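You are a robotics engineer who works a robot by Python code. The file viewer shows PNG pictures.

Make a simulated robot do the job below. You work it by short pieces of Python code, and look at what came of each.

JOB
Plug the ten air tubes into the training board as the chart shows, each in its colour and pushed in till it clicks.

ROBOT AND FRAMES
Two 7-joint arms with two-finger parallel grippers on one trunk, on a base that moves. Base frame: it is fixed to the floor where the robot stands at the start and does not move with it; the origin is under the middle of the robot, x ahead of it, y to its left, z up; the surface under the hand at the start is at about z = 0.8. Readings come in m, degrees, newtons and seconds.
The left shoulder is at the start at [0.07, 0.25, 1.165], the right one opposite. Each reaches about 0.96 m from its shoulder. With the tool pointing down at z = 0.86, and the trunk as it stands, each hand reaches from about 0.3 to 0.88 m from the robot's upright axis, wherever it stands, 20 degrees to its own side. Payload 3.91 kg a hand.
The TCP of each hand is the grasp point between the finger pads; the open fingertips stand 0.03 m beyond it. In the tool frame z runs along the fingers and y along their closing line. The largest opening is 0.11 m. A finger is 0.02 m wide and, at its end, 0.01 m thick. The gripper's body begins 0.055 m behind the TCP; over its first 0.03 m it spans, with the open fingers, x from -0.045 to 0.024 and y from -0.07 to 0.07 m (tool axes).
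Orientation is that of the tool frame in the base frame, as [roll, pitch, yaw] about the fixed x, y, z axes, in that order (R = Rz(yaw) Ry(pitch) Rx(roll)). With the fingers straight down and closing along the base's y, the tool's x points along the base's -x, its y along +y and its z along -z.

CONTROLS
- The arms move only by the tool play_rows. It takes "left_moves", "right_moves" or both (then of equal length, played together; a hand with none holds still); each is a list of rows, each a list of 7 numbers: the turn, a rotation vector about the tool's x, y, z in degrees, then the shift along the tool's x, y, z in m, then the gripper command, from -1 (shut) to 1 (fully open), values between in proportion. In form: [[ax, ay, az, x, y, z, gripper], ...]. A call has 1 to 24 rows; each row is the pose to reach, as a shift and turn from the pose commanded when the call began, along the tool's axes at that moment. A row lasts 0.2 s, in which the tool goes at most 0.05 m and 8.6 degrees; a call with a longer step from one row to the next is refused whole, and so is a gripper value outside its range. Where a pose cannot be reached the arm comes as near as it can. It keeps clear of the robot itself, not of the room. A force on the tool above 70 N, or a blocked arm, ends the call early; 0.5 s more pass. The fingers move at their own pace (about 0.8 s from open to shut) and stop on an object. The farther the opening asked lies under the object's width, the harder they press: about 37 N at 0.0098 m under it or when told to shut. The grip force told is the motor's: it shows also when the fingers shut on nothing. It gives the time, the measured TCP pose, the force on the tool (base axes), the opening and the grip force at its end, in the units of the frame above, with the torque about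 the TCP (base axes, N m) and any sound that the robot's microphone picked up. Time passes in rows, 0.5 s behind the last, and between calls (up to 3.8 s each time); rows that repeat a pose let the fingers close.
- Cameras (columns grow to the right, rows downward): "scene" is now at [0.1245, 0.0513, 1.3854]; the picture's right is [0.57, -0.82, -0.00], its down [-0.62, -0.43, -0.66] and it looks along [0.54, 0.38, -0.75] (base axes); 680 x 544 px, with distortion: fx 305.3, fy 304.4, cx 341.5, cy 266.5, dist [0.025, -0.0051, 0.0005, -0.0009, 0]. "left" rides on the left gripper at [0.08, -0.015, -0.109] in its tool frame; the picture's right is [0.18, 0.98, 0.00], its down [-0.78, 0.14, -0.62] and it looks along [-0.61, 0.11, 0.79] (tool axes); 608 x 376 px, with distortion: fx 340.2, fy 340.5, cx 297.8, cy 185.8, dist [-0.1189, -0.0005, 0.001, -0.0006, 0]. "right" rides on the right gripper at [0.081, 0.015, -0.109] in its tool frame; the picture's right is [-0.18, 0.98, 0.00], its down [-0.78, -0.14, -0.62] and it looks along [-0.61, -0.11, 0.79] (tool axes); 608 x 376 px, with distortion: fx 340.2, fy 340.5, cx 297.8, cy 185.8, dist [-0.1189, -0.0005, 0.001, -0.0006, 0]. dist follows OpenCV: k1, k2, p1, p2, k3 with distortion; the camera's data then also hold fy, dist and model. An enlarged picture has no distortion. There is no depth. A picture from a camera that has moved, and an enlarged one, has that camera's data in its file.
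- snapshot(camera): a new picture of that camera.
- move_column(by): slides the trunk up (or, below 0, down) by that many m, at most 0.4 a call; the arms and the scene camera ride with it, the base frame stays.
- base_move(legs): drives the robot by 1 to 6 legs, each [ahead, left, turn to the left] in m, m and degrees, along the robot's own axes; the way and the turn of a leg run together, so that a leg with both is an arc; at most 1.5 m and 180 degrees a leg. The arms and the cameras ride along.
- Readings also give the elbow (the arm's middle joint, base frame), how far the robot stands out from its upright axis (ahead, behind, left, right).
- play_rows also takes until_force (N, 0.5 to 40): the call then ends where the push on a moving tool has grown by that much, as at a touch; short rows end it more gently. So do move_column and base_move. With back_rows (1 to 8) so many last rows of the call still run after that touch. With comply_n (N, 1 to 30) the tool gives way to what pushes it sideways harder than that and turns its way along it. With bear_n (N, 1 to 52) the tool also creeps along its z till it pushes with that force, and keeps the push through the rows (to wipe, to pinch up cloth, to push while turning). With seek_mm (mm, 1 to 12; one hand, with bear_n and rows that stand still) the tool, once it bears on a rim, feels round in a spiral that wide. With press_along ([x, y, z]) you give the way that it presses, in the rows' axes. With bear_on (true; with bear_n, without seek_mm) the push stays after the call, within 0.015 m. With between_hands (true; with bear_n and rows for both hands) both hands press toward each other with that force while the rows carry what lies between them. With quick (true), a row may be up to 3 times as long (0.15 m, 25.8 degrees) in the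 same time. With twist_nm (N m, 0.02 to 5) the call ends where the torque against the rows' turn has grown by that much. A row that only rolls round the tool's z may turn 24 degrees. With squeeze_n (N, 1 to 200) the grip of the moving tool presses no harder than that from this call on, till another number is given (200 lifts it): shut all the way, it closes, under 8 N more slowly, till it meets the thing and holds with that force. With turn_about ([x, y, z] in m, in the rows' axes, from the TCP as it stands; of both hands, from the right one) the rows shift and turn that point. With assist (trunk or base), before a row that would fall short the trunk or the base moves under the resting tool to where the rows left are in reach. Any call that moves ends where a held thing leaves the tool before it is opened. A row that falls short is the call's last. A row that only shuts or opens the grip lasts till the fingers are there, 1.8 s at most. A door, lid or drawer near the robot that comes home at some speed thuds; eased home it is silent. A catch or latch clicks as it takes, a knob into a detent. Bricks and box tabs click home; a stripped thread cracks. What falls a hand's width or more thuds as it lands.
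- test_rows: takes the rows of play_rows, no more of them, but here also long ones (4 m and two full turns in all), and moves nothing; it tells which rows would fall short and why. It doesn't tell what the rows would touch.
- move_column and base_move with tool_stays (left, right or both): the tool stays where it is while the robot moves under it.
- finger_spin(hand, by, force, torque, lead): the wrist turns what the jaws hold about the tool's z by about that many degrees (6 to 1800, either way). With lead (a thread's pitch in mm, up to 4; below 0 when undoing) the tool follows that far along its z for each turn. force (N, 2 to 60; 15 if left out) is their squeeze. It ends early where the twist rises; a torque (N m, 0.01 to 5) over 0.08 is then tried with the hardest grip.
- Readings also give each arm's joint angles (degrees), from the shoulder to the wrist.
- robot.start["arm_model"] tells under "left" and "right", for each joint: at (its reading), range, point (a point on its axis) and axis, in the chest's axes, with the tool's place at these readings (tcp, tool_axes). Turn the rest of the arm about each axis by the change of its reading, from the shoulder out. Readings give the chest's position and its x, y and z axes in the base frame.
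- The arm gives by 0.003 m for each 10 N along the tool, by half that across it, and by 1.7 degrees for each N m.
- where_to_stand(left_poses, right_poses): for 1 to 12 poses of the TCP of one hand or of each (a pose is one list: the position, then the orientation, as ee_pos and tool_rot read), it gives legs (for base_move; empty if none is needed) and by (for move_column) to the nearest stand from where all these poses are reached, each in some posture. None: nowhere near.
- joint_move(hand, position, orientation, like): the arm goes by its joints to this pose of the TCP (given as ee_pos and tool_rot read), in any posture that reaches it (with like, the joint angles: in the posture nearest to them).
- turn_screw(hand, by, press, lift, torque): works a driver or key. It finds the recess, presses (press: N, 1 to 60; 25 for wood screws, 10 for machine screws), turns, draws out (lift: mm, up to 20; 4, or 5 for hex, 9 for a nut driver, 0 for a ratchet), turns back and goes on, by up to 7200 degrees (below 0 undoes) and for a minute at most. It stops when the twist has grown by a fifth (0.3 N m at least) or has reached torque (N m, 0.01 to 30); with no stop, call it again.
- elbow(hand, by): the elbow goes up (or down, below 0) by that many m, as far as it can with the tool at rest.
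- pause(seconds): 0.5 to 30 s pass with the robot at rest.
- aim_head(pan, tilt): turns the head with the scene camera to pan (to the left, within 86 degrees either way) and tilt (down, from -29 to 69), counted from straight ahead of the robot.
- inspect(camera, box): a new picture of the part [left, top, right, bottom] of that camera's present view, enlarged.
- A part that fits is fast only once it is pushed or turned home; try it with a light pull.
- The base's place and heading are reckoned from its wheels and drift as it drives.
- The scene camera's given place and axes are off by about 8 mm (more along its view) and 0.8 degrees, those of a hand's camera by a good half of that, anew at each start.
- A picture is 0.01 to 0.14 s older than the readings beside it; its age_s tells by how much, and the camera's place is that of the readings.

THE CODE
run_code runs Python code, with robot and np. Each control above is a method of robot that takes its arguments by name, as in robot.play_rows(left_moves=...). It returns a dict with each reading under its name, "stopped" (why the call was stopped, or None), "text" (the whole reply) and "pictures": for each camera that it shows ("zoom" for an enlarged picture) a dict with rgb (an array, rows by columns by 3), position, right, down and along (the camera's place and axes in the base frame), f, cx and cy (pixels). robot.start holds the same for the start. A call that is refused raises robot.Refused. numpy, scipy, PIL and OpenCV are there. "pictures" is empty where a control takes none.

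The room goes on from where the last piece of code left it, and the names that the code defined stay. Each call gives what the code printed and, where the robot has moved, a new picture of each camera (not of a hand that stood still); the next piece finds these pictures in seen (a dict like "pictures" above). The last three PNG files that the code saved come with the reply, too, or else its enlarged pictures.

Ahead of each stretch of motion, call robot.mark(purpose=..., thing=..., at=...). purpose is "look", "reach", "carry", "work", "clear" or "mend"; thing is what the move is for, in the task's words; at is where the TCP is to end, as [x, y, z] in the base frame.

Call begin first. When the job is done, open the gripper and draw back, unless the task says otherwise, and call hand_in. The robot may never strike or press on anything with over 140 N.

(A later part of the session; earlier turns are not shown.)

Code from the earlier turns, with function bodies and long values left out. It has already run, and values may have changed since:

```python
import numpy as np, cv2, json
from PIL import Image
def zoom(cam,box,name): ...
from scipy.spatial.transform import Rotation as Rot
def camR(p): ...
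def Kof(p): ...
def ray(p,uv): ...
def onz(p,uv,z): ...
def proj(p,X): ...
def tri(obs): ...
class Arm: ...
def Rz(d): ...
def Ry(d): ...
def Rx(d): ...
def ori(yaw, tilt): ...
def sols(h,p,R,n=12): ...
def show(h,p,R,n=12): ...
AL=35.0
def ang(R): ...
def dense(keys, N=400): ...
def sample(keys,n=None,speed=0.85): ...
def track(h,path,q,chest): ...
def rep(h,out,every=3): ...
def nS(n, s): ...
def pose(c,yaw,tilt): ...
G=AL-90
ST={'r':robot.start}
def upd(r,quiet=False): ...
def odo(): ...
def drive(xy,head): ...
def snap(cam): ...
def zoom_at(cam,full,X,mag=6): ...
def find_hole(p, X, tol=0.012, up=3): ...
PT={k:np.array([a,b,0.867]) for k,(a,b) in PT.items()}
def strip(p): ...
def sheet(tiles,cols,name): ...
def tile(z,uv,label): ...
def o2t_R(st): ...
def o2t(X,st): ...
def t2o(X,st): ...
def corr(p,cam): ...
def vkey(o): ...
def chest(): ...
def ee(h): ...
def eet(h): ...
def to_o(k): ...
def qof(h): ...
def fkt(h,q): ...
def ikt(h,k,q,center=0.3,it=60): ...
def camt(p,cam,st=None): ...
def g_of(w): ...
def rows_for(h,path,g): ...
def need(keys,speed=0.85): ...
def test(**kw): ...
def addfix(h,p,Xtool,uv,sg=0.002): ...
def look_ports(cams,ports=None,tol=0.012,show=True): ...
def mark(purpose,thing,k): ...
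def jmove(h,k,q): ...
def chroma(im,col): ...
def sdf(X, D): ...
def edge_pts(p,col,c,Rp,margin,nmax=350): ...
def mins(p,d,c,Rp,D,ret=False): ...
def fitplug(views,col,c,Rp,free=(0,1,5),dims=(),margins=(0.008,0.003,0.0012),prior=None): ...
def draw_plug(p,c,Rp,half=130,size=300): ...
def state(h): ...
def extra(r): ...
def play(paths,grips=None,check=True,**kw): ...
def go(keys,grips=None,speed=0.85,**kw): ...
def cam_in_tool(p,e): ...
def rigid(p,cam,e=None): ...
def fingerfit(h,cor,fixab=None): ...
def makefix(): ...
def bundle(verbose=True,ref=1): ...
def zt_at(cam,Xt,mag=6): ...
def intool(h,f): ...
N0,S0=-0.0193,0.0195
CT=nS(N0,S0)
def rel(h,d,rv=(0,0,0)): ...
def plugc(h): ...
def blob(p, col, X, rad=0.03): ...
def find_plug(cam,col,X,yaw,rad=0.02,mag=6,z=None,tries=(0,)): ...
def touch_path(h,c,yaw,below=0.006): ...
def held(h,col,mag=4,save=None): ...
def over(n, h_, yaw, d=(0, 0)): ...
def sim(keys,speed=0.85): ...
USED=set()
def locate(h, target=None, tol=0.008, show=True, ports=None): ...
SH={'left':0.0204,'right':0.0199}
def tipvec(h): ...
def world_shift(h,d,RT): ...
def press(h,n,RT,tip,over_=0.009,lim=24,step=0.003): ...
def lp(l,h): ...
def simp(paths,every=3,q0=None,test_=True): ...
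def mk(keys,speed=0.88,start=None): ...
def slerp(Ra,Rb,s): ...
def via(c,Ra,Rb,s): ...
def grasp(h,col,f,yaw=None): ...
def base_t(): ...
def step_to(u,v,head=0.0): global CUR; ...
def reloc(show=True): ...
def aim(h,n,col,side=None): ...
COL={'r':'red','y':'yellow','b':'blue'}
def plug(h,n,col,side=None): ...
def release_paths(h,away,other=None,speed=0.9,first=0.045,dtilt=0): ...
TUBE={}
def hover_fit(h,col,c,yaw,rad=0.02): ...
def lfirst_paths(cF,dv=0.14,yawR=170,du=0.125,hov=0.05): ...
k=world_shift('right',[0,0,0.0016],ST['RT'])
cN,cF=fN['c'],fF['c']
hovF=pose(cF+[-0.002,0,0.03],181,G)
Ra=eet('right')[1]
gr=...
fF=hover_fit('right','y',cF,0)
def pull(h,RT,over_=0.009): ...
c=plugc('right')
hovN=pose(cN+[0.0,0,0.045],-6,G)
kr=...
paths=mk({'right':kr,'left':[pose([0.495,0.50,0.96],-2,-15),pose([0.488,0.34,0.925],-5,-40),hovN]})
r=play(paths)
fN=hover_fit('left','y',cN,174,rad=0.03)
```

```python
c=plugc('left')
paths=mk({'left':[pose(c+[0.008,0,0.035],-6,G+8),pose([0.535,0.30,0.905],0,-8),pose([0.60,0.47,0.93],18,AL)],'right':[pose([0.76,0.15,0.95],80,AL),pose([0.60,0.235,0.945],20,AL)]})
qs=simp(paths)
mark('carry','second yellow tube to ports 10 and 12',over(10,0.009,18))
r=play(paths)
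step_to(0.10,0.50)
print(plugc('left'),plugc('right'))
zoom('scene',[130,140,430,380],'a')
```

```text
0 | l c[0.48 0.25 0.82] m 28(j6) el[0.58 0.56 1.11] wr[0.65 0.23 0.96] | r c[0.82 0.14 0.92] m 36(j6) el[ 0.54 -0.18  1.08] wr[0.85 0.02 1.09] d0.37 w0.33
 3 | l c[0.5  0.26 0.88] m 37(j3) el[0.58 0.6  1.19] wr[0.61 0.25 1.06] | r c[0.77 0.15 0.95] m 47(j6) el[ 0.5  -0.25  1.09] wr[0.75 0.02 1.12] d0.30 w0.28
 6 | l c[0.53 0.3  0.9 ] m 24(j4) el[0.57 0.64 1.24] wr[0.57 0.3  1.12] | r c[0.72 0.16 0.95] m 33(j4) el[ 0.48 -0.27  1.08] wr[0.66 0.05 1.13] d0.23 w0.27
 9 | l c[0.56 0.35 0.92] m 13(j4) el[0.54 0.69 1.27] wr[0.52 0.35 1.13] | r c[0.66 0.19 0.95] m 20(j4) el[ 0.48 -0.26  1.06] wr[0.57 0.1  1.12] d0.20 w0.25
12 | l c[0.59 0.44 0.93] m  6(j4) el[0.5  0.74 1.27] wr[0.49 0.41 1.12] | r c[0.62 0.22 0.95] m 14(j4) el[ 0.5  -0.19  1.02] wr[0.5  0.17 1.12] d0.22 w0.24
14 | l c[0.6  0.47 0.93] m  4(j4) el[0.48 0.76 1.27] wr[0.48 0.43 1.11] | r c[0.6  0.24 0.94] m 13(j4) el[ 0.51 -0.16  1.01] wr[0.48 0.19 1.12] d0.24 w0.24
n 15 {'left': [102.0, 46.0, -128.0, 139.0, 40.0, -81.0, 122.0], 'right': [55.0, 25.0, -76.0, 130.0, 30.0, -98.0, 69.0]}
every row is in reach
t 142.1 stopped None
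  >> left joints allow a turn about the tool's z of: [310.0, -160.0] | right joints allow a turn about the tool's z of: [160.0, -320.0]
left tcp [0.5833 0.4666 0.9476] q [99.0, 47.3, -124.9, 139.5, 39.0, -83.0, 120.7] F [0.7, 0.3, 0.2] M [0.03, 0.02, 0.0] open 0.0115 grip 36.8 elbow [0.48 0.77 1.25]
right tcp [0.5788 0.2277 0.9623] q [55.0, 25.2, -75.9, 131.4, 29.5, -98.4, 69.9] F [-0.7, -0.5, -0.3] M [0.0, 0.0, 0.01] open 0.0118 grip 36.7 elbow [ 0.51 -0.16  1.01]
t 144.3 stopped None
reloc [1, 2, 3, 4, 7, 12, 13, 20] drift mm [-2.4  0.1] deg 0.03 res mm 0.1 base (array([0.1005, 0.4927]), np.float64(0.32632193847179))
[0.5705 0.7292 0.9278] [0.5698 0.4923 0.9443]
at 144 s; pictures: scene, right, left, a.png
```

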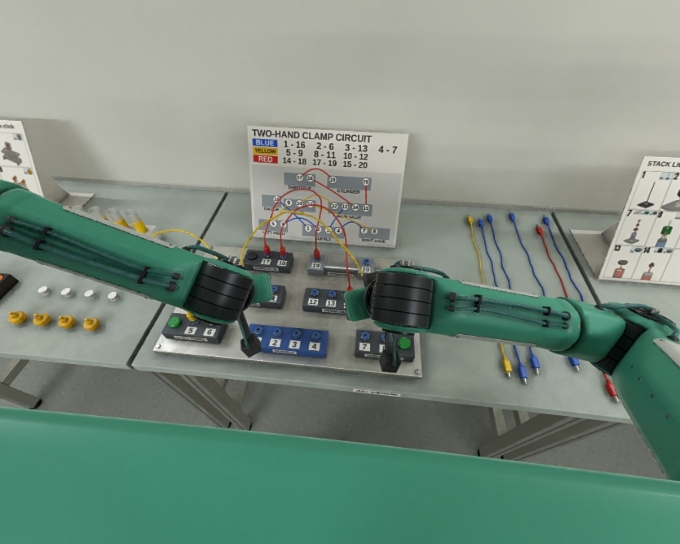

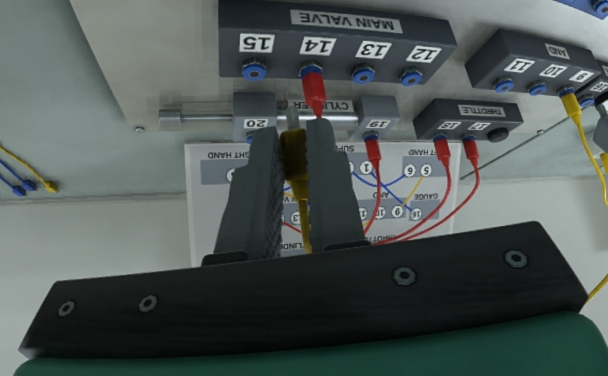

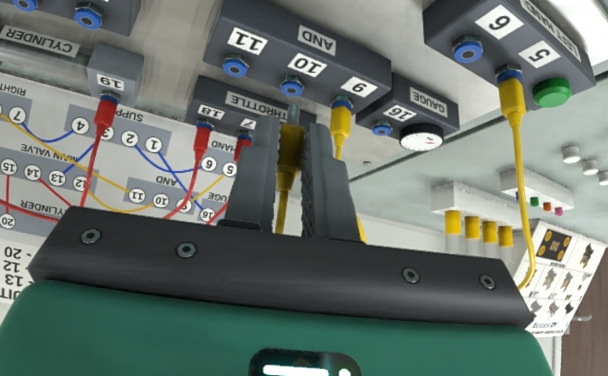

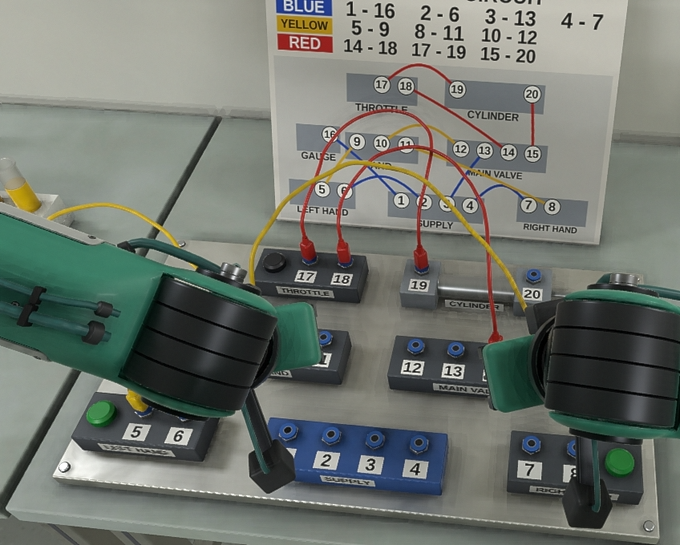

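```python
def plug(h,n,col,side=None):
    RT,tip,seen_,fh=aim(h,n,col,side);d=tip-PT[n]
    if not seen_ or np.linalg.norm(d[:2])>0.004 or not 0.002<d[2]<0.015 or abs(fh['c'][1])>0.001: print('CHECK before pressing');return False
    mark('work','press the %s plug into port %d'%(COL[col],n),eet(h)[0]-d-[0,0,0.014])
    sn,depth=press(h,n,RT,tip);ST['RT']=RT
    ok=False
    if sn and depth>0.0115:
        F=pull(h,RT);ok=F<-1.3
        USED.add(n)
    a=zt_at(h,PT[n],4.5);im=np.array(Image.open('a.png'));Image.fromarray(np.hstack([im[:376],a['rgb'][:376]])).save('a.png')
    return ok
r=go({'left':[pose([0.615,0.745,0.908],18,AL),over(10,0.008,18)],'right':[pose([0.585,0.515,0.925],14,AL)]},speed=0.4)
print(plug('left',10,'y'))
```

```text
t 146.2 stopped None
  >> left joints allow a turn about the tool's z of: [300.0, -160.0] | right joints allow a turn about the tool's z of: [150.0, -320.0]
left tcp [0.6165 0.747  0.9046] q [93.2, 49.2, -123.1, 127.5, 35.9, -75.0, 112.3] F [-0.2, -0.6, 0.2] M [-0.01, 0.01, -0.03] open 0.0115 grip 37.1 elbow [0.44 1.04 1.23]
right tcp [0.5653 0.5081 0.9443] q [53.6, 20.1, -77.3, 125.6, 25.2, -100.5, 74.4] F [-0.6, 0.2, 0.4] M [0.02, 0.02, 0.01] open 0.0118 grip 37.1 elbow [0.48 0.13 1.  ]
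left held s 0.0192 y 0.0005 med 0.081 [328]
left ports [6, 10, 11, 16] dp [-1.1 -0.3 -1. ] drot [-0.04  0.09 -0.02] res 0.3
tip - port [-0.6  1.3  8.2] axis [-0.0034  0.0048 -1.    ]
t 149.5 stopped stopped in row 12 (left hand): the force on the tool changed by as much as was asked; the commanded pose now lies on the row's line, as far along as the tool got
  >> left joints allow a turn about the tool's z of: [300.0, -160.0] | heard: snap | stopped in row 12 (left hand): the force on the tool changed by as much as was asked; the commanded pose now lies on the row's line, as far along as the tool got
left tcp [0.615  0.7442 0.8827] q [89.7, 48.1, -122.7, 125.8, 33.1, -75.2, 113.7] F [-5.7, 2.1, 4.8] M [0.12, 0.11, 0.06] open 0.0115 grip 37.0 elbow [0.45 1.03 1.21]
depth 0.0137 snap
t 150.2 stopped None
  >> left joints allow a turn about the tool's z of: [300.0, -160.0] | heard: pop
left tcp [0.6169 0.745  0.8929] q [90.9, 48.7, -122.0, 126.5, 35.0, -75.6, 112.3] F [-3.6, 0.3, -0.1] M [0.03, 0.24, 0.06] open 0.0115 grip 37.2 elbow [0.45 1.03 1.22]
pull: Fz -0.1 rose 0.0102
False
at 150 s; pictures: scene, right, left, a.png
```

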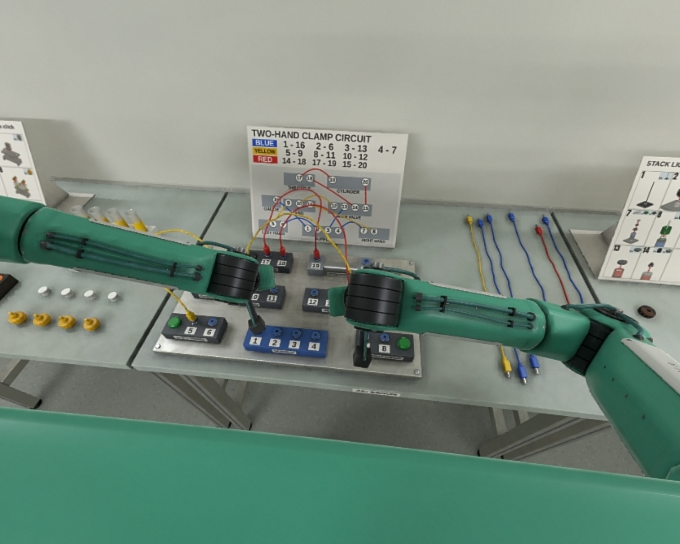

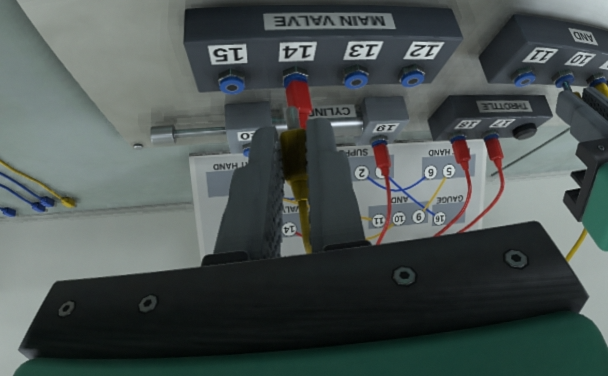

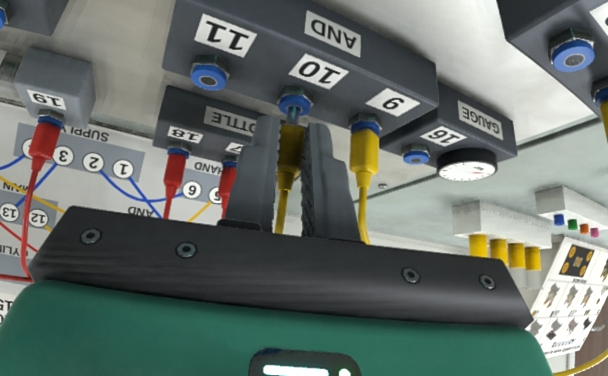

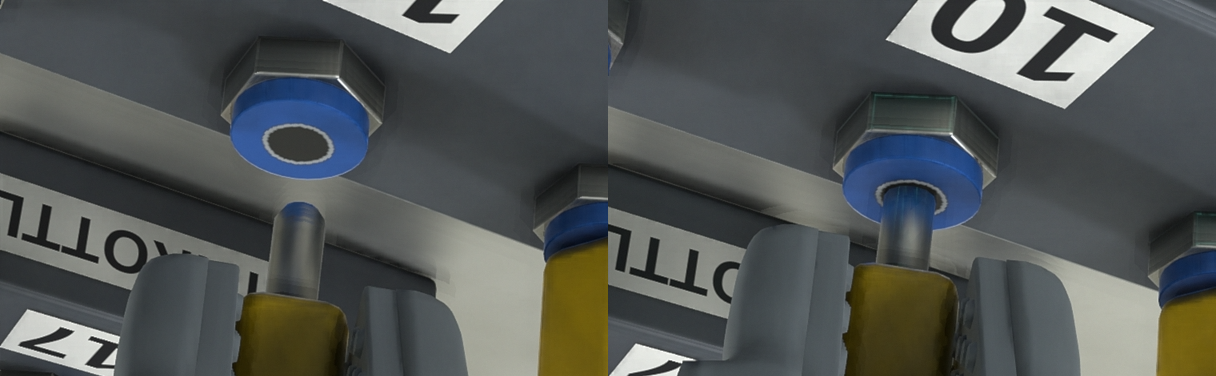

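```python
USED.discard(10)
def pull(h,RT,over_=0.009):
    r=ST['r'];F=r[h+'_ft_force'][2];z0=eet(h)[0][2]
    k=2400. if r['stopped'] else float(np.clip(F/over_,1750,2700))
    up=(F+4.5)/k+(0.0006 if h=='right' else 0)
    r=play({h:[world_shift(h,[0,0,up*s],RT) for s in (0.6,1,1)]},check=False)
    print('pull: Fz %.1f rose %.4f'%(r[h+'_ft_force'][2],eet(h)[0][2]-z0));return r[h+'_ft_force'][2]
def press(h,n,RT,tip,over_=0.009,lim=29,step=0.003):
    d=PT[n]-tip;D=-d[2]+0.014+over_;d0=np.r_[d[:2],0]
    zs=list(np.linspace(0,D,int(np.ceil(D/step))+1)[1:])
    if np.linalg.norm(d0)>0.0008 and -d[2]<0.005: zs=[0.0005]+zs
    z0=eet(h)[0][2]
    r=play({h:[world_shift(h,d0+[0,0,-z],RT) for z in zs]},until_force=lim)
    depth=z0-eet(h)[0][2]+d[2];sn='snap' in r['text'] or 'click' in r['text']
    print('depth %.4f'%depth,'snap' if sn else 'NO SNAP');return sn,depth
mark('mend','yellow plug freed from port 10',over(10,0.005,18))
r=play({'left':[world_shift('left',[0,0,z],ST['RT']) for z in (0.005,0.009)]},check=False)
print(plug('left',10,'y'))
```

```text
t 151.2 stopped None
  >> left joints allow a turn about the tool's z of: [300.0, -160.0]
left tcp [0.6158 0.7434 0.9018] q [91.6, 49.2, -121.5, 127.3, 35.5, -75.9, 111.8] F [-0.3, 0.4, 0.2] M [-0.01, 0.02, -0.01] open 0.0115 grip 37.4 elbow [0.44 1.04 1.22]
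left held s 0.0192 y 0.0004 med 0.073 [329]
left ports [6, 10, 11, 16] dp [0.2 0.8 0.4] drot [-0.03  0.09 -0.06] res 0.4
tip - port [ 0.2 -1.2  6.9] axis [-0.0004  0.0074 -1.    ]
t 153.5 stopped stopped in row 9 (left hand): the force on the tool changed by as much as was asked; the commanded pose now lies on the row's line, as far along as the tool got
  >> left joints allow a turn about the tool's z of: [300.0, -160.0] | stopped in row 9 (left hand): the force on the tool changed by as much as was asked; the commanded pose now lies on the row's line, as far along as the tool got
left tcp [0.6184 0.744  0.8962] q [90.4, 48.5, -122.1, 126.8, 32.2, -76.5, 113.5] F [0.6, -0.8, 3.6] M [0.04, -0.09, 0.01] open 0.0115 grip 37.1 elbow [0.44 1.03 1.21]
depth -0.0013 NO SNAP
False
at 153 s; pictures: scene, left, a.png
```

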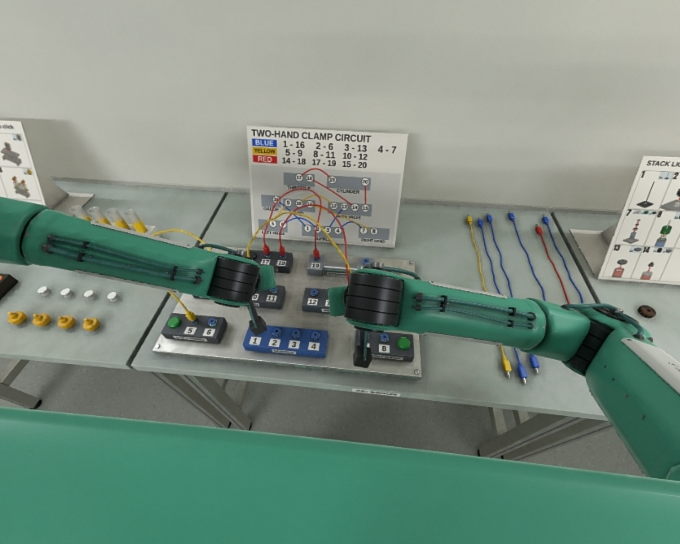

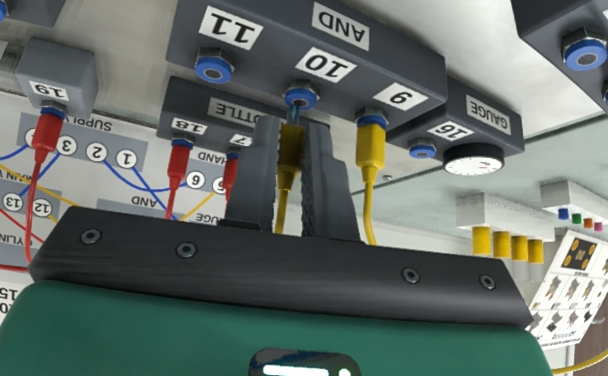

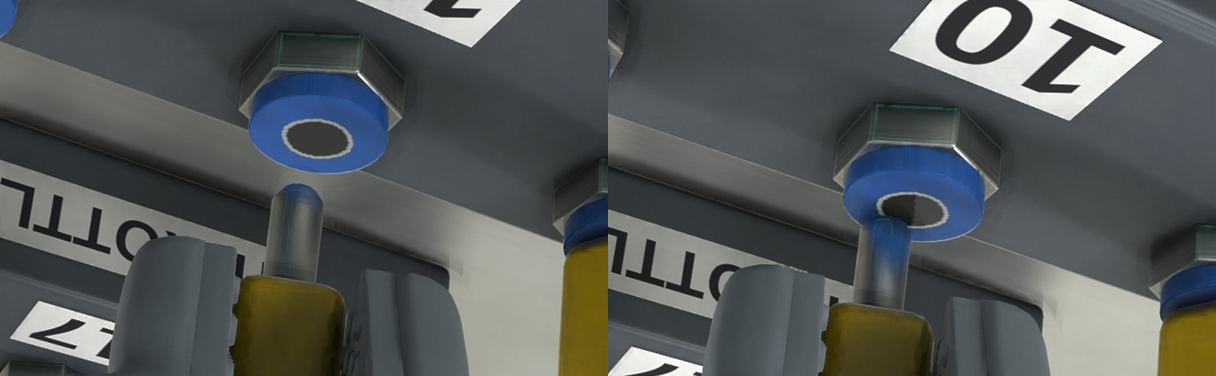

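```python
RT,tip,seen_,fh=aim('left',10,'y','right')
p,R=eet('left');pT=tip-RT@tipvec('left')
c=zt_at('right',pT+RT@CT,6)
Rp=RT@np.array([nS(0,1),np.cross(nS(1,0),nS(0,1)),nS(1,0)]).T
_,_,im=held('left','y')
Image.fromarray(np.vstack([im,np.hstack([c['rgb'],draw_plug(c,pT+RT@nS(N0,SH['left']),Rp,size=378)])])).save('b.png')
```

```text
left held s 0.0191 y 0.0004 med 0.078 [326]
left ports [6, 11, 16] dp [-0.4 -0.2 -1.6] drot [ 0.02 -0.05  0.09] res 0.2
tip - port [ 3.6 -1.3 -0. ] axis [ 0.0307  0.0161 -0.9994]
left held s 0.0191 y 0.0004 med 0.074 [328]
at 153 s; pictures: a.png, b.png
```

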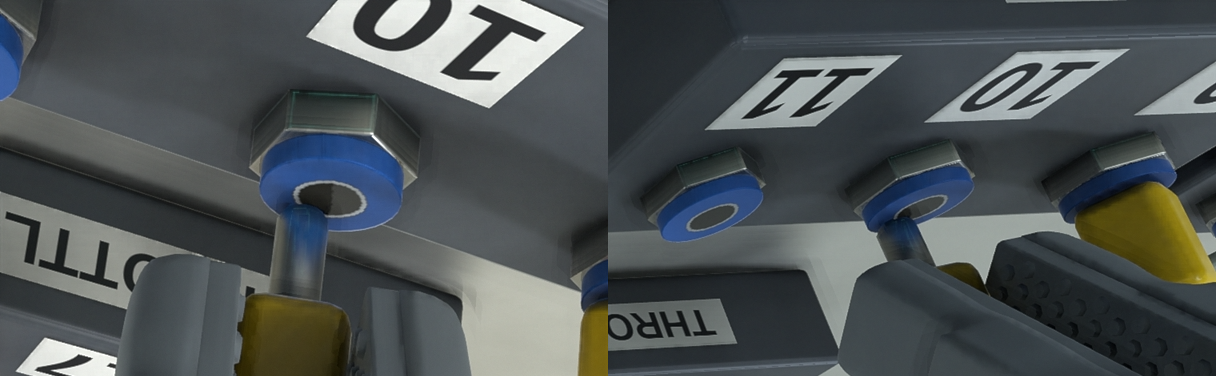

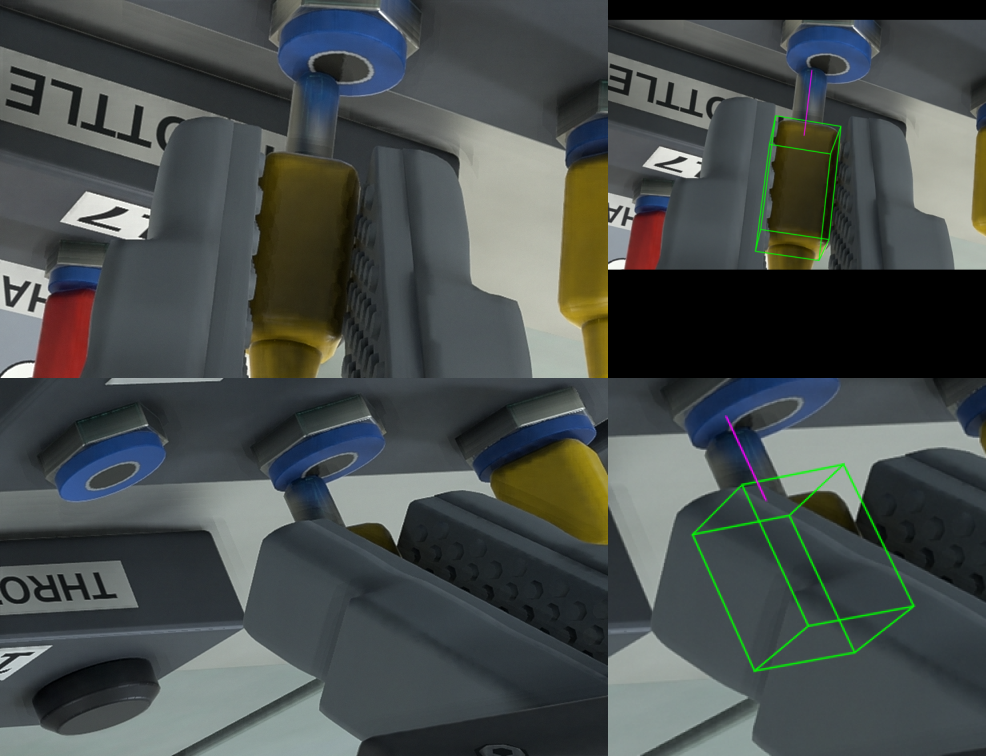

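```python
mark('mend','yellow plug on the rim of port 10',over(10,0.002,18))
r=play({'left':[world_shift('left',[0,0,z],RT) for z in (0.004,0.007)]},check=False)
RT,tip,seen_,fh=aim('left',10,'y','right')
def settle(h,n,RT,tip,hz=0.002):
    # small step to just over the hole, with the plug set upright about its tip
    ax=RT@nS(0,1);rv=np.cross(ax,[0,0,-1.]);rv=rv if np.linalg.norm(rv)>0.008 else rv*0
    dR=Rot.from_rotvec(RT.T@rv).as_matrix();p,R=eet(h);tv=tipvec(h)
    d=RT.T@(PT[n]+[0,0,hz]-tip)
    k=(p+R@(tv+d-dR@tv),R@dR)
    return play({h:sample([(p,R),k],2)+[k]},check=False)
settle('left',10,RT,tip)
RT,tip,seen_,fh=aim('left',10,'y','right')
```

```text
t 154.1 stopped None
  >> left joints allow a turn about the tool's z of: [300.0, -160.0]
left tcp [0.6188 0.7431 0.9006] q [91.0, 48.5, -121.5, 127.3, 33.4, -77.0, 113.0] F [0.1, -0.1, -0.4] M [0.02, 0.0, 0.03] open 0.0115 grip 36.9 elbow [0.44 1.03 1.22]
left held s 0.0192 y 0.0004 med 0.070 [325]
left ports [6, 10, 11, 16] dp [-0.6 -0.4  0.4] drot [0.01 0.05 0.03] res 0.2
tip - port [ 3.6 -2.2  6.2] axis [ 0.0268  0.0167 -0.9995]
t 154.9 stopped None
  >> left joints allow a turn about the tool's z of: [300.0, -160.0]
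left tcp [0.6158 0.7472 0.8966] q [90.9, 49.5, -121.4, 127.0, 34.9, -75.5, 111.9] F [0.9, -0.2, 0.5] M [-0.03, -0.01, 0.02] open 0.0115 grip 36.7 elbow [0.44 1.04 1.21]
left held s 0.0192 y 0.0004 med 0.069 [329]
left ports [6, 11, 16] dp [-0.3 -0.8  0.2] drot [ 0.08 -0.06  0.03] res 0.5
tip - port [-0.4  0.8  1.4] axis [-0.0032  0.0031 -1.    ]
at 155 s; pictures: scene, left, a.png
```

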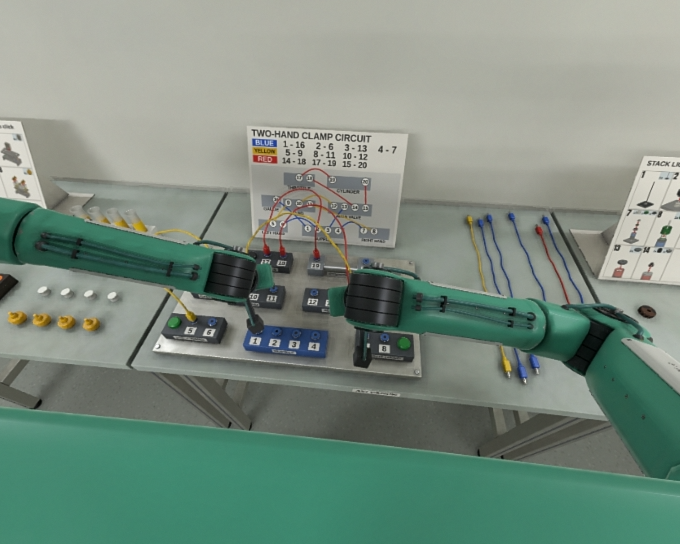

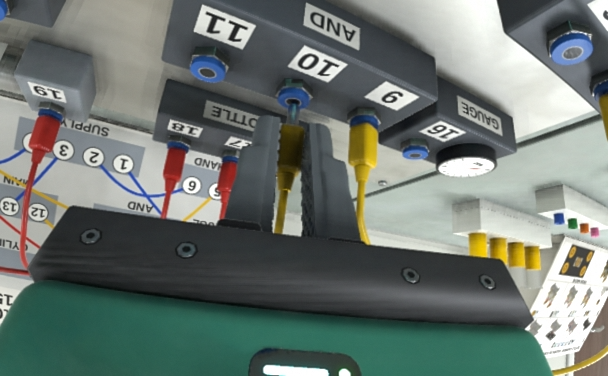

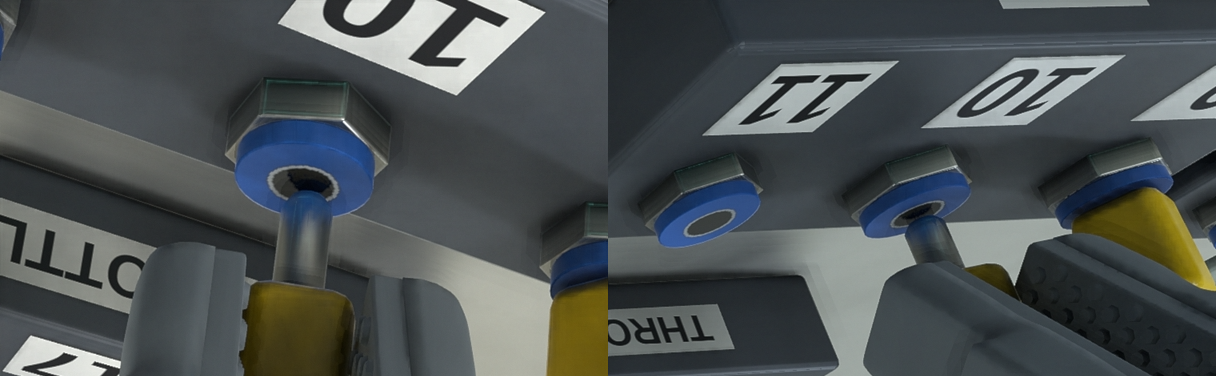

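```python
def press(h,n,RT,tip,over_=0.009,lim=29,gain=1.0):
    d=PT[n]-tip;gap=-d[2];d0=np.r_[d[:2],0]*gain
    zs=list(np.linspace(0,gap+0.002,int(np.ceil((gap+0.002)/0.0016))+1)[1:])+list(gap+np.linspace(0.002,0.014+over_,7)[1:])
    z0=eet(h)[0][2]
    r=play({h:[world_shift(h,d0+[0,0,-z],RT) for z in zs]},until_force=lim)
    depth=z0-eet(h)[0][2]+d[2];sn='snap' in r['text'] or 'click' in r['text']
    print('depth %.4f'%depth,'snap' if sn else 'NO SNAP');return sn,depth
mark('work','press the yellow plug into port 10',over(10,-0.014,18))
sn,depth=press('left',10,RT,tip,gain=0.4)
if sn and depth>0.0115:
    F=pull('left',RT);USED.add(10)
a=zt_at('left',PT[10],4.5);Image.fromarray(a['rgb']).save('a.png')
```

```text
t 157.0 stopped None
  >> left joints allow a turn about the tool's z of: [300.0, -160.0] | heard: snap
left tcp [0.6151 0.745  0.8844] q [87.8, 48.4, -121.9, 125.3, 31.1, -75.3, 113.7] F [-5.3, 2.1, 25.1] M [0.21, -0.24, 0.08] open 0.0115 grip 37.0 elbow [0.44 1.03 1.21]
depth 0.0108 snap
at 157 s; pictures: scene, left, a.png
```

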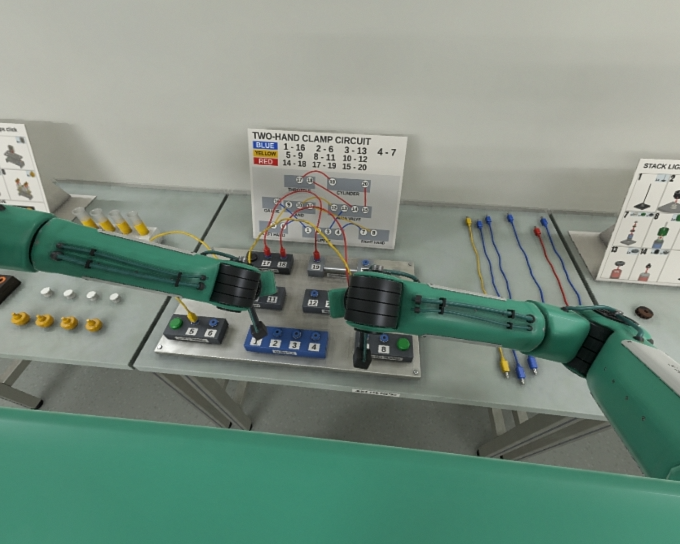

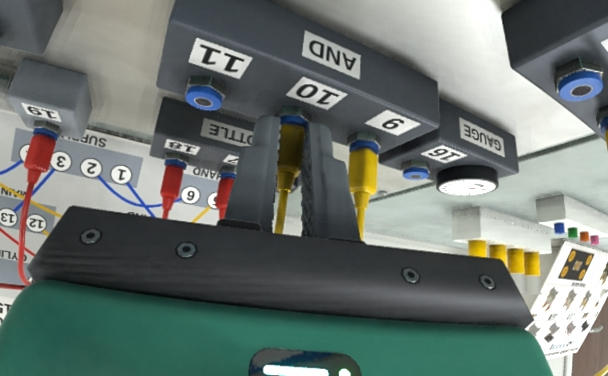

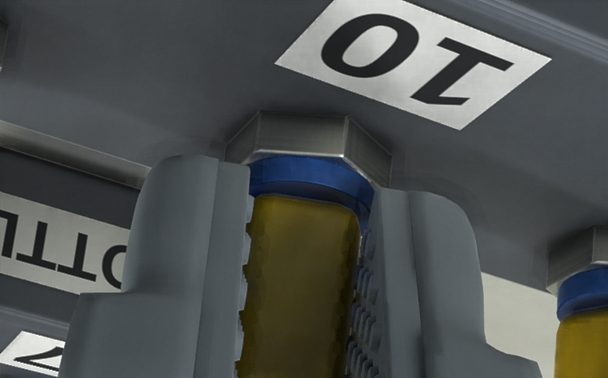

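```python
USED.add(10)
pT,RT2,_=locate('left',10);print('tip - port',((pT+RT2@tipvec('left')-PT[10])*1e3).round(1))
F=pull('left',RT)
pT,RT2,_=locate('left',10);print('tip - port',((pT+RT2@tipvec('left')-PT[10])*1e3).round(1))
a=zt_at('left',PT[10],4.5);Image.fromarray(a['rgb']).save('a.png')
paths,gr=release_paths('left',[pose([0.56,0.755,0.93],12,20),pose([0.475,0.79,0.965],2,0)],{'right':[pose([0.60,0.585,0.91],6,AL),over(12,0.007,4)]},speed=0.55)
qs=simp(paths,every=2)
```

```text
left ports [6, 11, 16] dp [-1.  -0.1 -2.4] drot [0.03 0.01 0.09] res 0.3
tip - port [ -1.1  -0.3 -13.1]
t 157.8 stopped None
  >> left joints allow a turn about the tool's z of: [300.0, -160.0]
left tcp [0.6143 0.7455 0.8831] q [88.3, 48.9, -121.5, 125.5, 33.1, -74.6, 112.4] F [-1.9, -1.7, -4.5] M [-0.13, 0.15, -0.02] open 0.0115 grip 37.0 elbow [0.44 1.03 1.21]
pull: Fz -4.5 rose -0.0013
left ports [6, 11, 16] dp [ 0.7 -0.1 -0.4] drot [ 0.05 -0.02  0.04] res 0.2
tip - port [ -1.2  -0.3 -12.9]
 0 | l c[0.63 0.75 0.86] m 19(j4) el[0.44 1.03 1.21] wr[0.51 0.71 1.04] | r c[0.58 0.51 0.92] m 15(j6) el[0.48 0.13 1.  ] wr[0.46 0.48 1.1 ] d0.25 w0.24
 2 | l c[0.61 0.74 0.89] m 13(j4) el[0.44 1.04 1.22] wr[0.49 0.7  1.07] | r c[0.58 0.53 0.92] m 13(j6) el[0.49 0.15 1.  ] wr[0.46 0.5  1.1 ] d0.21 w0.20
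 4 | l c[0.58 0.75 0.92] m  9(j4) el[0.41 1.06 1.24] wr[0.48 0.72 1.11] | r c[0.59 0.56 0.92] m 11(j6) el[0.49 0.18 0.99] wr[0.46 0.53 1.1 ] d0.19 w0.18
 6 | l c[0.56 0.76 0.93] m  8(j4) el[0.39 1.08 1.25] wr[0.48 0.74 1.13] | r c[0.6  0.58 0.91] m 11(j6) el[0.49 0.2  0.99] wr[0.47 0.56 1.09] d0.18 w0.18
 8 | l c[0.53 0.77 0.95] m  6(j4) el[0.36 1.09 1.26] wr[0.48 0.76 1.16] | r c[0.61 0.59 0.9 ] m 12(j6) el[0.49 0.22 0.99] wr[0.48 0.58 1.08] d0.19 w0.19
10 | l c[0.49 0.78 0.96] m  5(j4) el[0.32 1.11 1.26] wr[0.47 0.78 1.18] | r c[0.63 0.61 0.89] m 14(j6) el[0.49 0.23 0.99] wr[0.5  0.6  1.07] d0.23 w0.22
12 | l c[0.48 0.79 0.96] m  5(j4) el[0.31 1.11 1.26] wr[0.47 0.79 1.18] | r c[0.63 0.61 0.88] m 16(j6) el[0.49 0.24 0.99] wr[0.51 0.6  1.06] d0.25 w0.23
n 13 {'left': [107.0, 71.0, -119.0, 139.0, 85.0, -78.0, 69.0], 'right': [53.0, 4.0, -80.0, 101.0, 19.0, -98.0, 80.0]}
every row is in reach
at 158 s; pictures: scene, a.png
```

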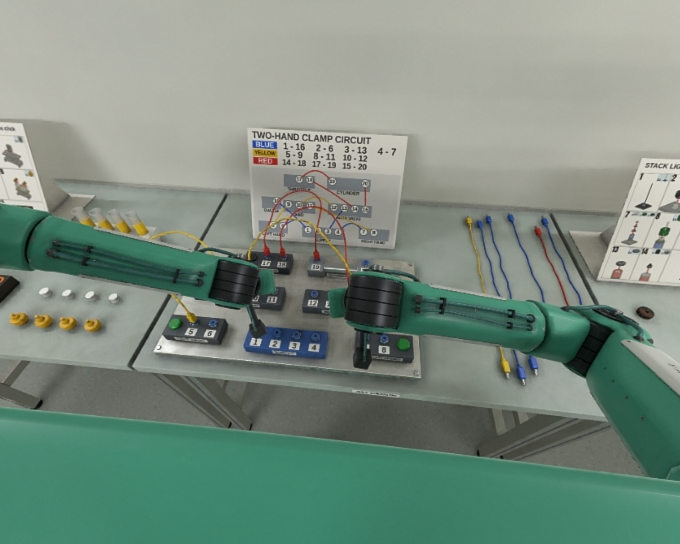

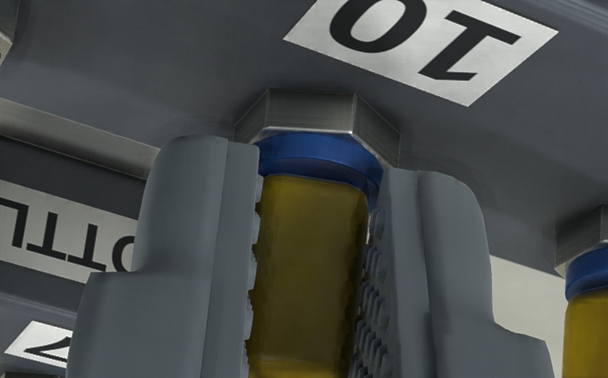

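```python
paths,gr=release_paths('left',[pose([0.56,0.755,0.93],12,20),pose([0.47,0.78,0.965],2,0)],speed=0.7)
k0=eet('right');pr=sample([k0,pose([0.60,0.585,0.91],6,AL),over(12,0.007,4)],9)
nl=len(paths['left']);paths['right']=[k0]*4+pr;paths['left']+=[paths['left'][-1]]*(13-nl)
qs=simp(paths,every=2)
mark('carry','second end of the yellow tube to port 12',over(12,0.007,4))
r=play(paths,gr)
RT,tip,seen_,fh=aim('right',12,'y','left')
```

```text
0 | l c[0.63 0.75 0.86] m 19(j4) el[0.44 1.03 1.21] wr[0.51 0.71 1.04] | r c[0.58 0.51 0.92] m 15(j6) el[0.48 0.13 1.  ] wr[0.46 0.48 1.1 ] d0.25 w0.24
 2 | l c[0.6  0.74 0.9 ] m 12(j4) el[0.44 1.04 1.22] wr[0.48 0.7  1.07] | r c[0.58 0.51 0.92] m 15(j6) el[0.48 0.13 1.  ] wr[0.46 0.48 1.1 ] d0.23 w0.22
 4 | l c[0.57 0.75 0.92] m  8(j4) el[0.4  1.07 1.24] wr[0.48 0.73 1.12] | r c[0.58 0.52 0.92] m 14(j6) el[0.48 0.14 1.  ] wr[0.46 0.49 1.1 ] d0.23 w0.24
 6 | l c[0.54 0.76 0.94] m  7(j4) el[0.37 1.09 1.26] wr[0.48 0.75 1.15] | r c[0.59 0.56 0.92] m 11(j6) el[0.49 0.18 0.99] wr[0.46 0.53 1.1 ] d0.21 w0.22
 8 | l c[0.49 0.77 0.96] m  5(j4) el[0.33 1.1  1.26] wr[0.47 0.77 1.17] | r c[0.6  0.58 0.91] m 11(j6) el[0.49 0.21 0.99] wr[0.47 0.57 1.09] d0.22 w0.22
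10 | l c[0.47 0.78 0.96] m  4(j4) el[0.32 1.11 1.26] wr[0.47 0.78 1.18] | r c[0.62 0.6  0.89] m 14(j6) el[0.49 0.23 0.99] wr[0.49 0.59 1.07] d0.24 w0.22
12 | l c[0.47 0.78 0.96] m  4(j4) el[0.32 1.11 1.26] wr[0.47 0.78 1.18] | r c[0.63 0.61 0.88] m 16(j6) el[0.49 0.24 0.99] wr[0.51 0.6  1.06] d0.25 w0.22
n 13 {'left': [107.0, 69.0, -118.0, 140.0, 84.0, -78.0, 71.0], 'right': [53.0, 4.0, -80.0, 101.0, 19.0, -98.0, 80.0]}
every row is in reach
t 160.8 stopped None
  >> left joints allow a turn about the tool's z of: [240.0, -100.0] | right joints allow a turn about the tool's z of: [110.0, -300.0]
left tcp [0.4673 0.7814 0.9912] q [106.3, 69.8, -117.5, 140.8, 83.2, -77.8, 72.1] F [-0.2, 0.1, -0.4] M [0.0, -0.01, -0.02] open 0.0226 grip 0.1 elbow [0.32 1.11 1.26]
right tcp [0.616  0.6083 0.9039] q [52.9, 4.2, -79.3, 102.5, 19.1, -98.8, 79.5] F [0.7, 0.4, -0.7] M [0.0, 0.04, -0.01] open 0.0118 grip 37.0 elbow [0.49 0.24 0.99]
right held s 0.0185 y 0.0002 med 0.055 [304]
right ports [11, 12, 13, 15, 20] dp [ 0.2 -0.1 -0.4] drot [-0.01 -0.03  0.08] res 0.5
tip - port [1.  0.3 8.7] axis [-0.0048  0.0008 -1.    ]
at 161 s; pictures: scene, right, left, a.png
```

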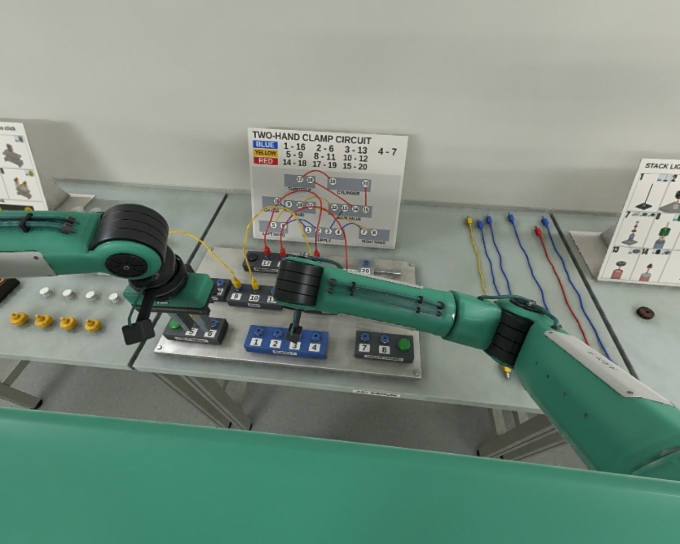

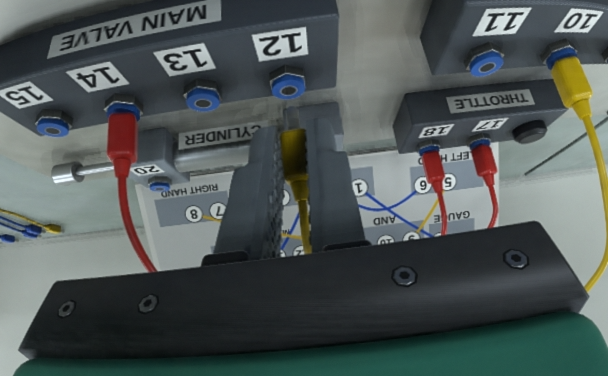

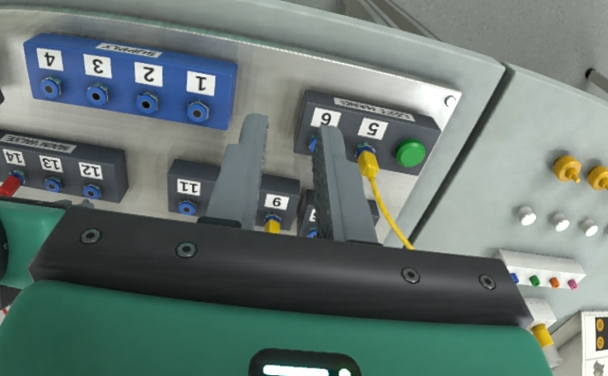

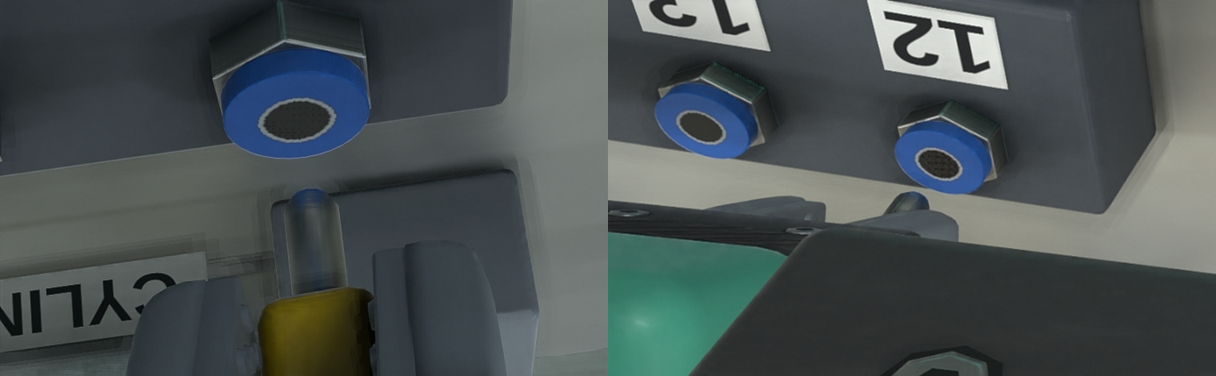

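```python
mark('work','press the yellow plug into port 12',over(12,-0.014,4))
settle('right',12,RT,tip,0.002)
RT,tip,seen_,fh=aim('right',12,'y','left')
print(np.linalg.norm((tip-PT[12])[:2]))
r=upd(robot.play_rows(right_moves=[[0,0,0,0,0,0,-1]]*3,bear_n=20,seek_mm=3,press_along=[float(v) for v in nS(0,1)]));extra(r);state('right')
pT,RT2,_=locate('right',12);print('tip - port',((pT+RT2@tipvec('right')-PT[12])*1e3).round(1),RT2@nS(0,1))
a=zt_at('right',PT[12],4.5);Image.fromarray(a['rgb']).save('b.png')
```

```text
t 162.2 stopped None
  >> right joints allow a turn about the tool's z of: [110.0, -300.0]
right tcp [0.6149 0.605  0.8966] q [52.2, 4.4, -79.7, 102.4, 18.4, -98.6, 80.0] F [0.3, -0.1, 0.4] M [-0.02, 0.05, -0.02] open 0.0118 grip 36.9 elbow [0.49 0.24 0.98]
right held s 0.0185 y 0.0002 med 0.057 [298]
right ports [11, 13, 15, 20] dp [-0.7  1.4 -0.3] drot [-0.08  0.03  0.1 ] res 0.8
tip - port [-1.1 -1.7  1.5] axis [-0.004  -0.0003 -1.    ]
0.001998584203513446
t 165.8 stopped stopped in row 3 (right hand): it sank and bears again, or is held from two sides; the commanded pose is now the measured one
  >> right joints allow a turn about the tool's z of: [110.0, -270.0] | the right tool went since the first touch: [-0.0015, 0.0001, -0.0094] | heard: snap | stopped in row 3 (right hand): it sank and bears again, or is held from two sides; the commanded pose is now the measured one
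right tcp [0.6133 0.6065 0.8805] q [51.1, 4.7, -81.9, 101.7, 14.2, -96.5, 80.4] F [-1.9, -0.4, 3.1] M [-0.02, 0.07, 0.0] open 0.0118 grip 37.1 elbow [0.48 0.23 0.98]
right ports [11, 13, 15, 20] dp [ 0.3  1.5 -0.5] drot [-0.11  0.02  0.05] res 0.6
tip - port [  0.6  -0.  -13.8] [ 0.0471 -0.0051 -0.9989]
at 166 s; pictures: scene, right, a.png, b.png
```

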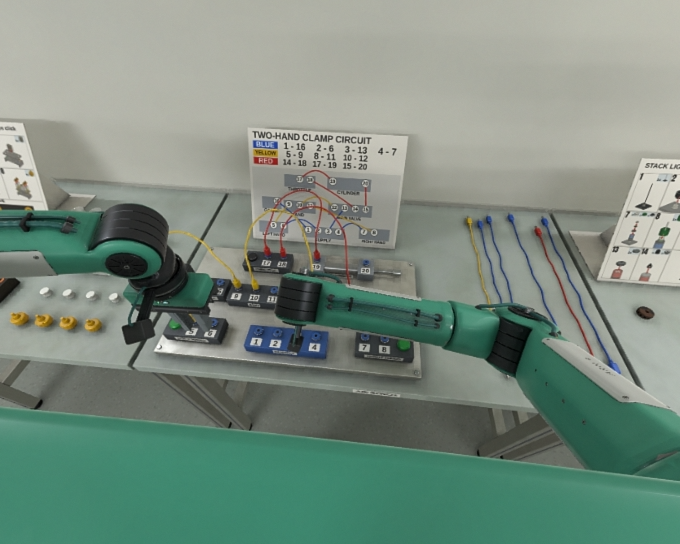

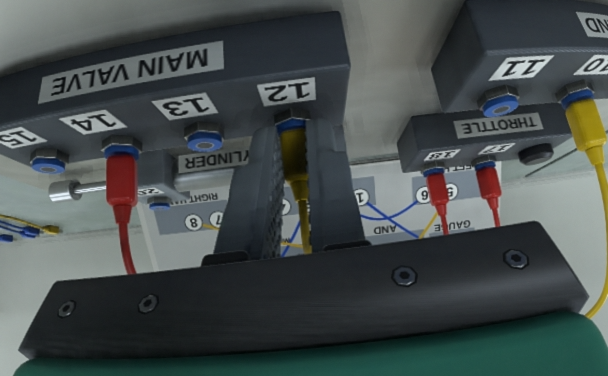

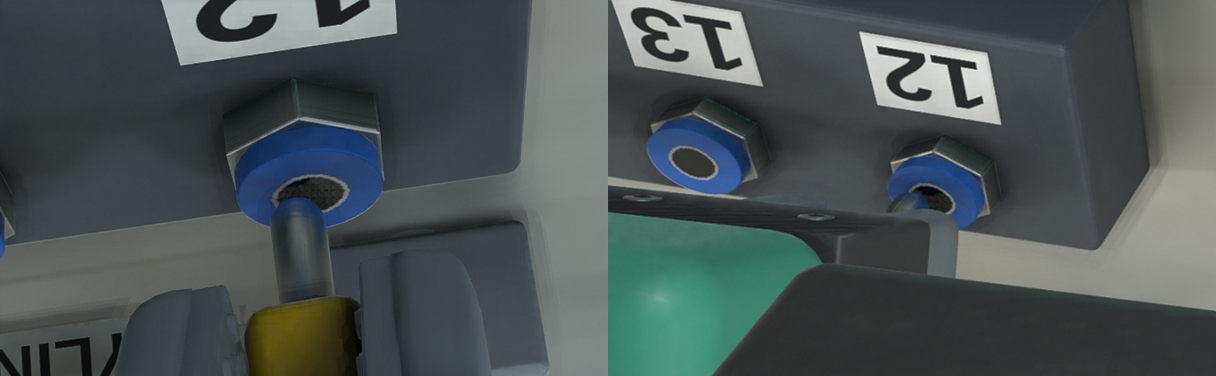

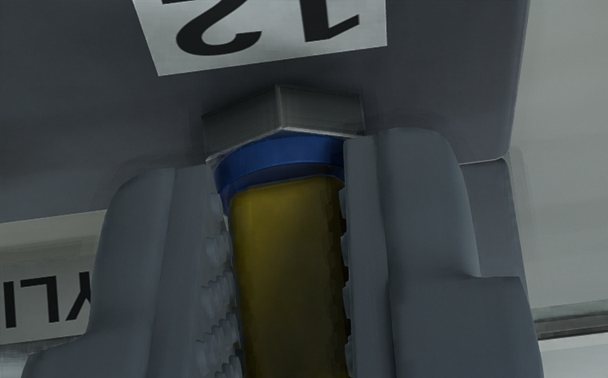

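```python
USED.add(12);F=pull('right',RT2)
paths,gr=release_paths('right',[pose([0.56,0.53,0.94],25,22),pose([0.62,0.36,0.97],85,5)],{'left':[pose([0.455,0.70,0.965],0,-10),pose([0.46,0.60,0.96],0,-22)]})
qs=simp(paths,every=2)
```

```text
t 166.5 stopped None
  >> right joints allow a turn about the tool's z of: [110.0, -280.0]
right tcp [0.6135 0.6065 0.8806] q [51.1, 4.7, -81.7, 101.7, 14.6, -96.5, 80.2] F [-1.3, 0.0, -4.8] M [-0.02, 0.2, 0.03] open 0.0118 grip 36.6 elbow [0.48 0.23 0.98]
pull: Fz -4.8 rose 0.0001
 0 | r c[0.63 0.61 0.86] m 19(j6) el[0.48 0.23 0.98] wr[0.5  0.6  1.03] | l c[0.47 0.78 0.96] m  3(j4) el[0.32 1.11 1.26] wr[0.46 0.78 1.18] d0.26 w0.24
 2 | r c[0.59 0.6  0.9 ] m 10(j6) el[0.49 0.23 0.98] wr[0.46 0.59 1.08] | l c[0.47 0.76 0.96] m  4(j4) el[0.34 1.1  1.27] wr[0.47 0.76 1.18] d0.21 w0.21
 4 | r c[0.57 0.56 0.93] m 10(j6) el[0.49 0.18 0.99] wr[0.47 0.53 1.12] | l c[0.46 0.74 0.96] m  5(j4) el[0.38 1.08 1.27] wr[0.48 0.74 1.18] d0.21 w0.22
 6 | r c[0.56 0.51 0.94] m 11(j6) el[0.49 0.13 1.01] wr[0.49 0.48 1.15] | l c[0.46 0.71 0.97] m  7(j4) el[0.41 1.06 1.28] wr[0.49 0.71 1.18] d0.22 w0.23
 8 | r c[0.56 0.47 0.96] m 12(j6) el[0.49 0.09 1.03] wr[0.52 0.43 1.17] | l c[0.45 0.68 0.96] m  9(j4) el[0.44 1.03 1.28] wr[0.5  0.68 1.18] d0.24 w0.25
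10 | r c[0.57 0.43 0.96] m 13(j6) el[0.48 0.05 1.06] wr[0.55 0.4  1.18] | l c[0.45 0.65 0.96] m 12(j4) el[0.47 1.01 1.28] wr[0.51 0.65 1.17] d0.25 w0.26
12 | r c[0.59 0.39 0.97] m 13(j6) el[0.47 0.03 1.07] wr[0.58 0.36 1.18] | l c[0.46 0.63 0.96] m 16(j4) el[0.49 0.98 1.27] wr[0.52 0.63 1.17] d0.27 w0.27
14 | r c[0.61 0.36 0.97] m 13(j6) el[0.47 0.01 1.09] wr[0.61 0.34 1.19] | l c[0.46 0.6  0.96] m 19(j4) el[0.5  0.96 1.27] wr[0.53 0.6  1.16] d0.29 w0.28
15 | r c[0.62 0.36 0.97] m 14(j6) el[0.47 0.01 1.09] wr[0.62 0.34 1.19] | l c[0.46 0.6  0.96] m 20(j4) el[0.51 0.95 1.27] wr[0.54 0.6  1.16] d0.29 w0.28
n 16 {'right': [64.0, 38.0, -64.0, 113.0, 76.0, -101.0, -16.0], 'left': [98.0, 34.0, -110.0, 124.0, 110.0, -76.0, 82.0]}
every row is in reach
at 167 s; pictures: scene
```

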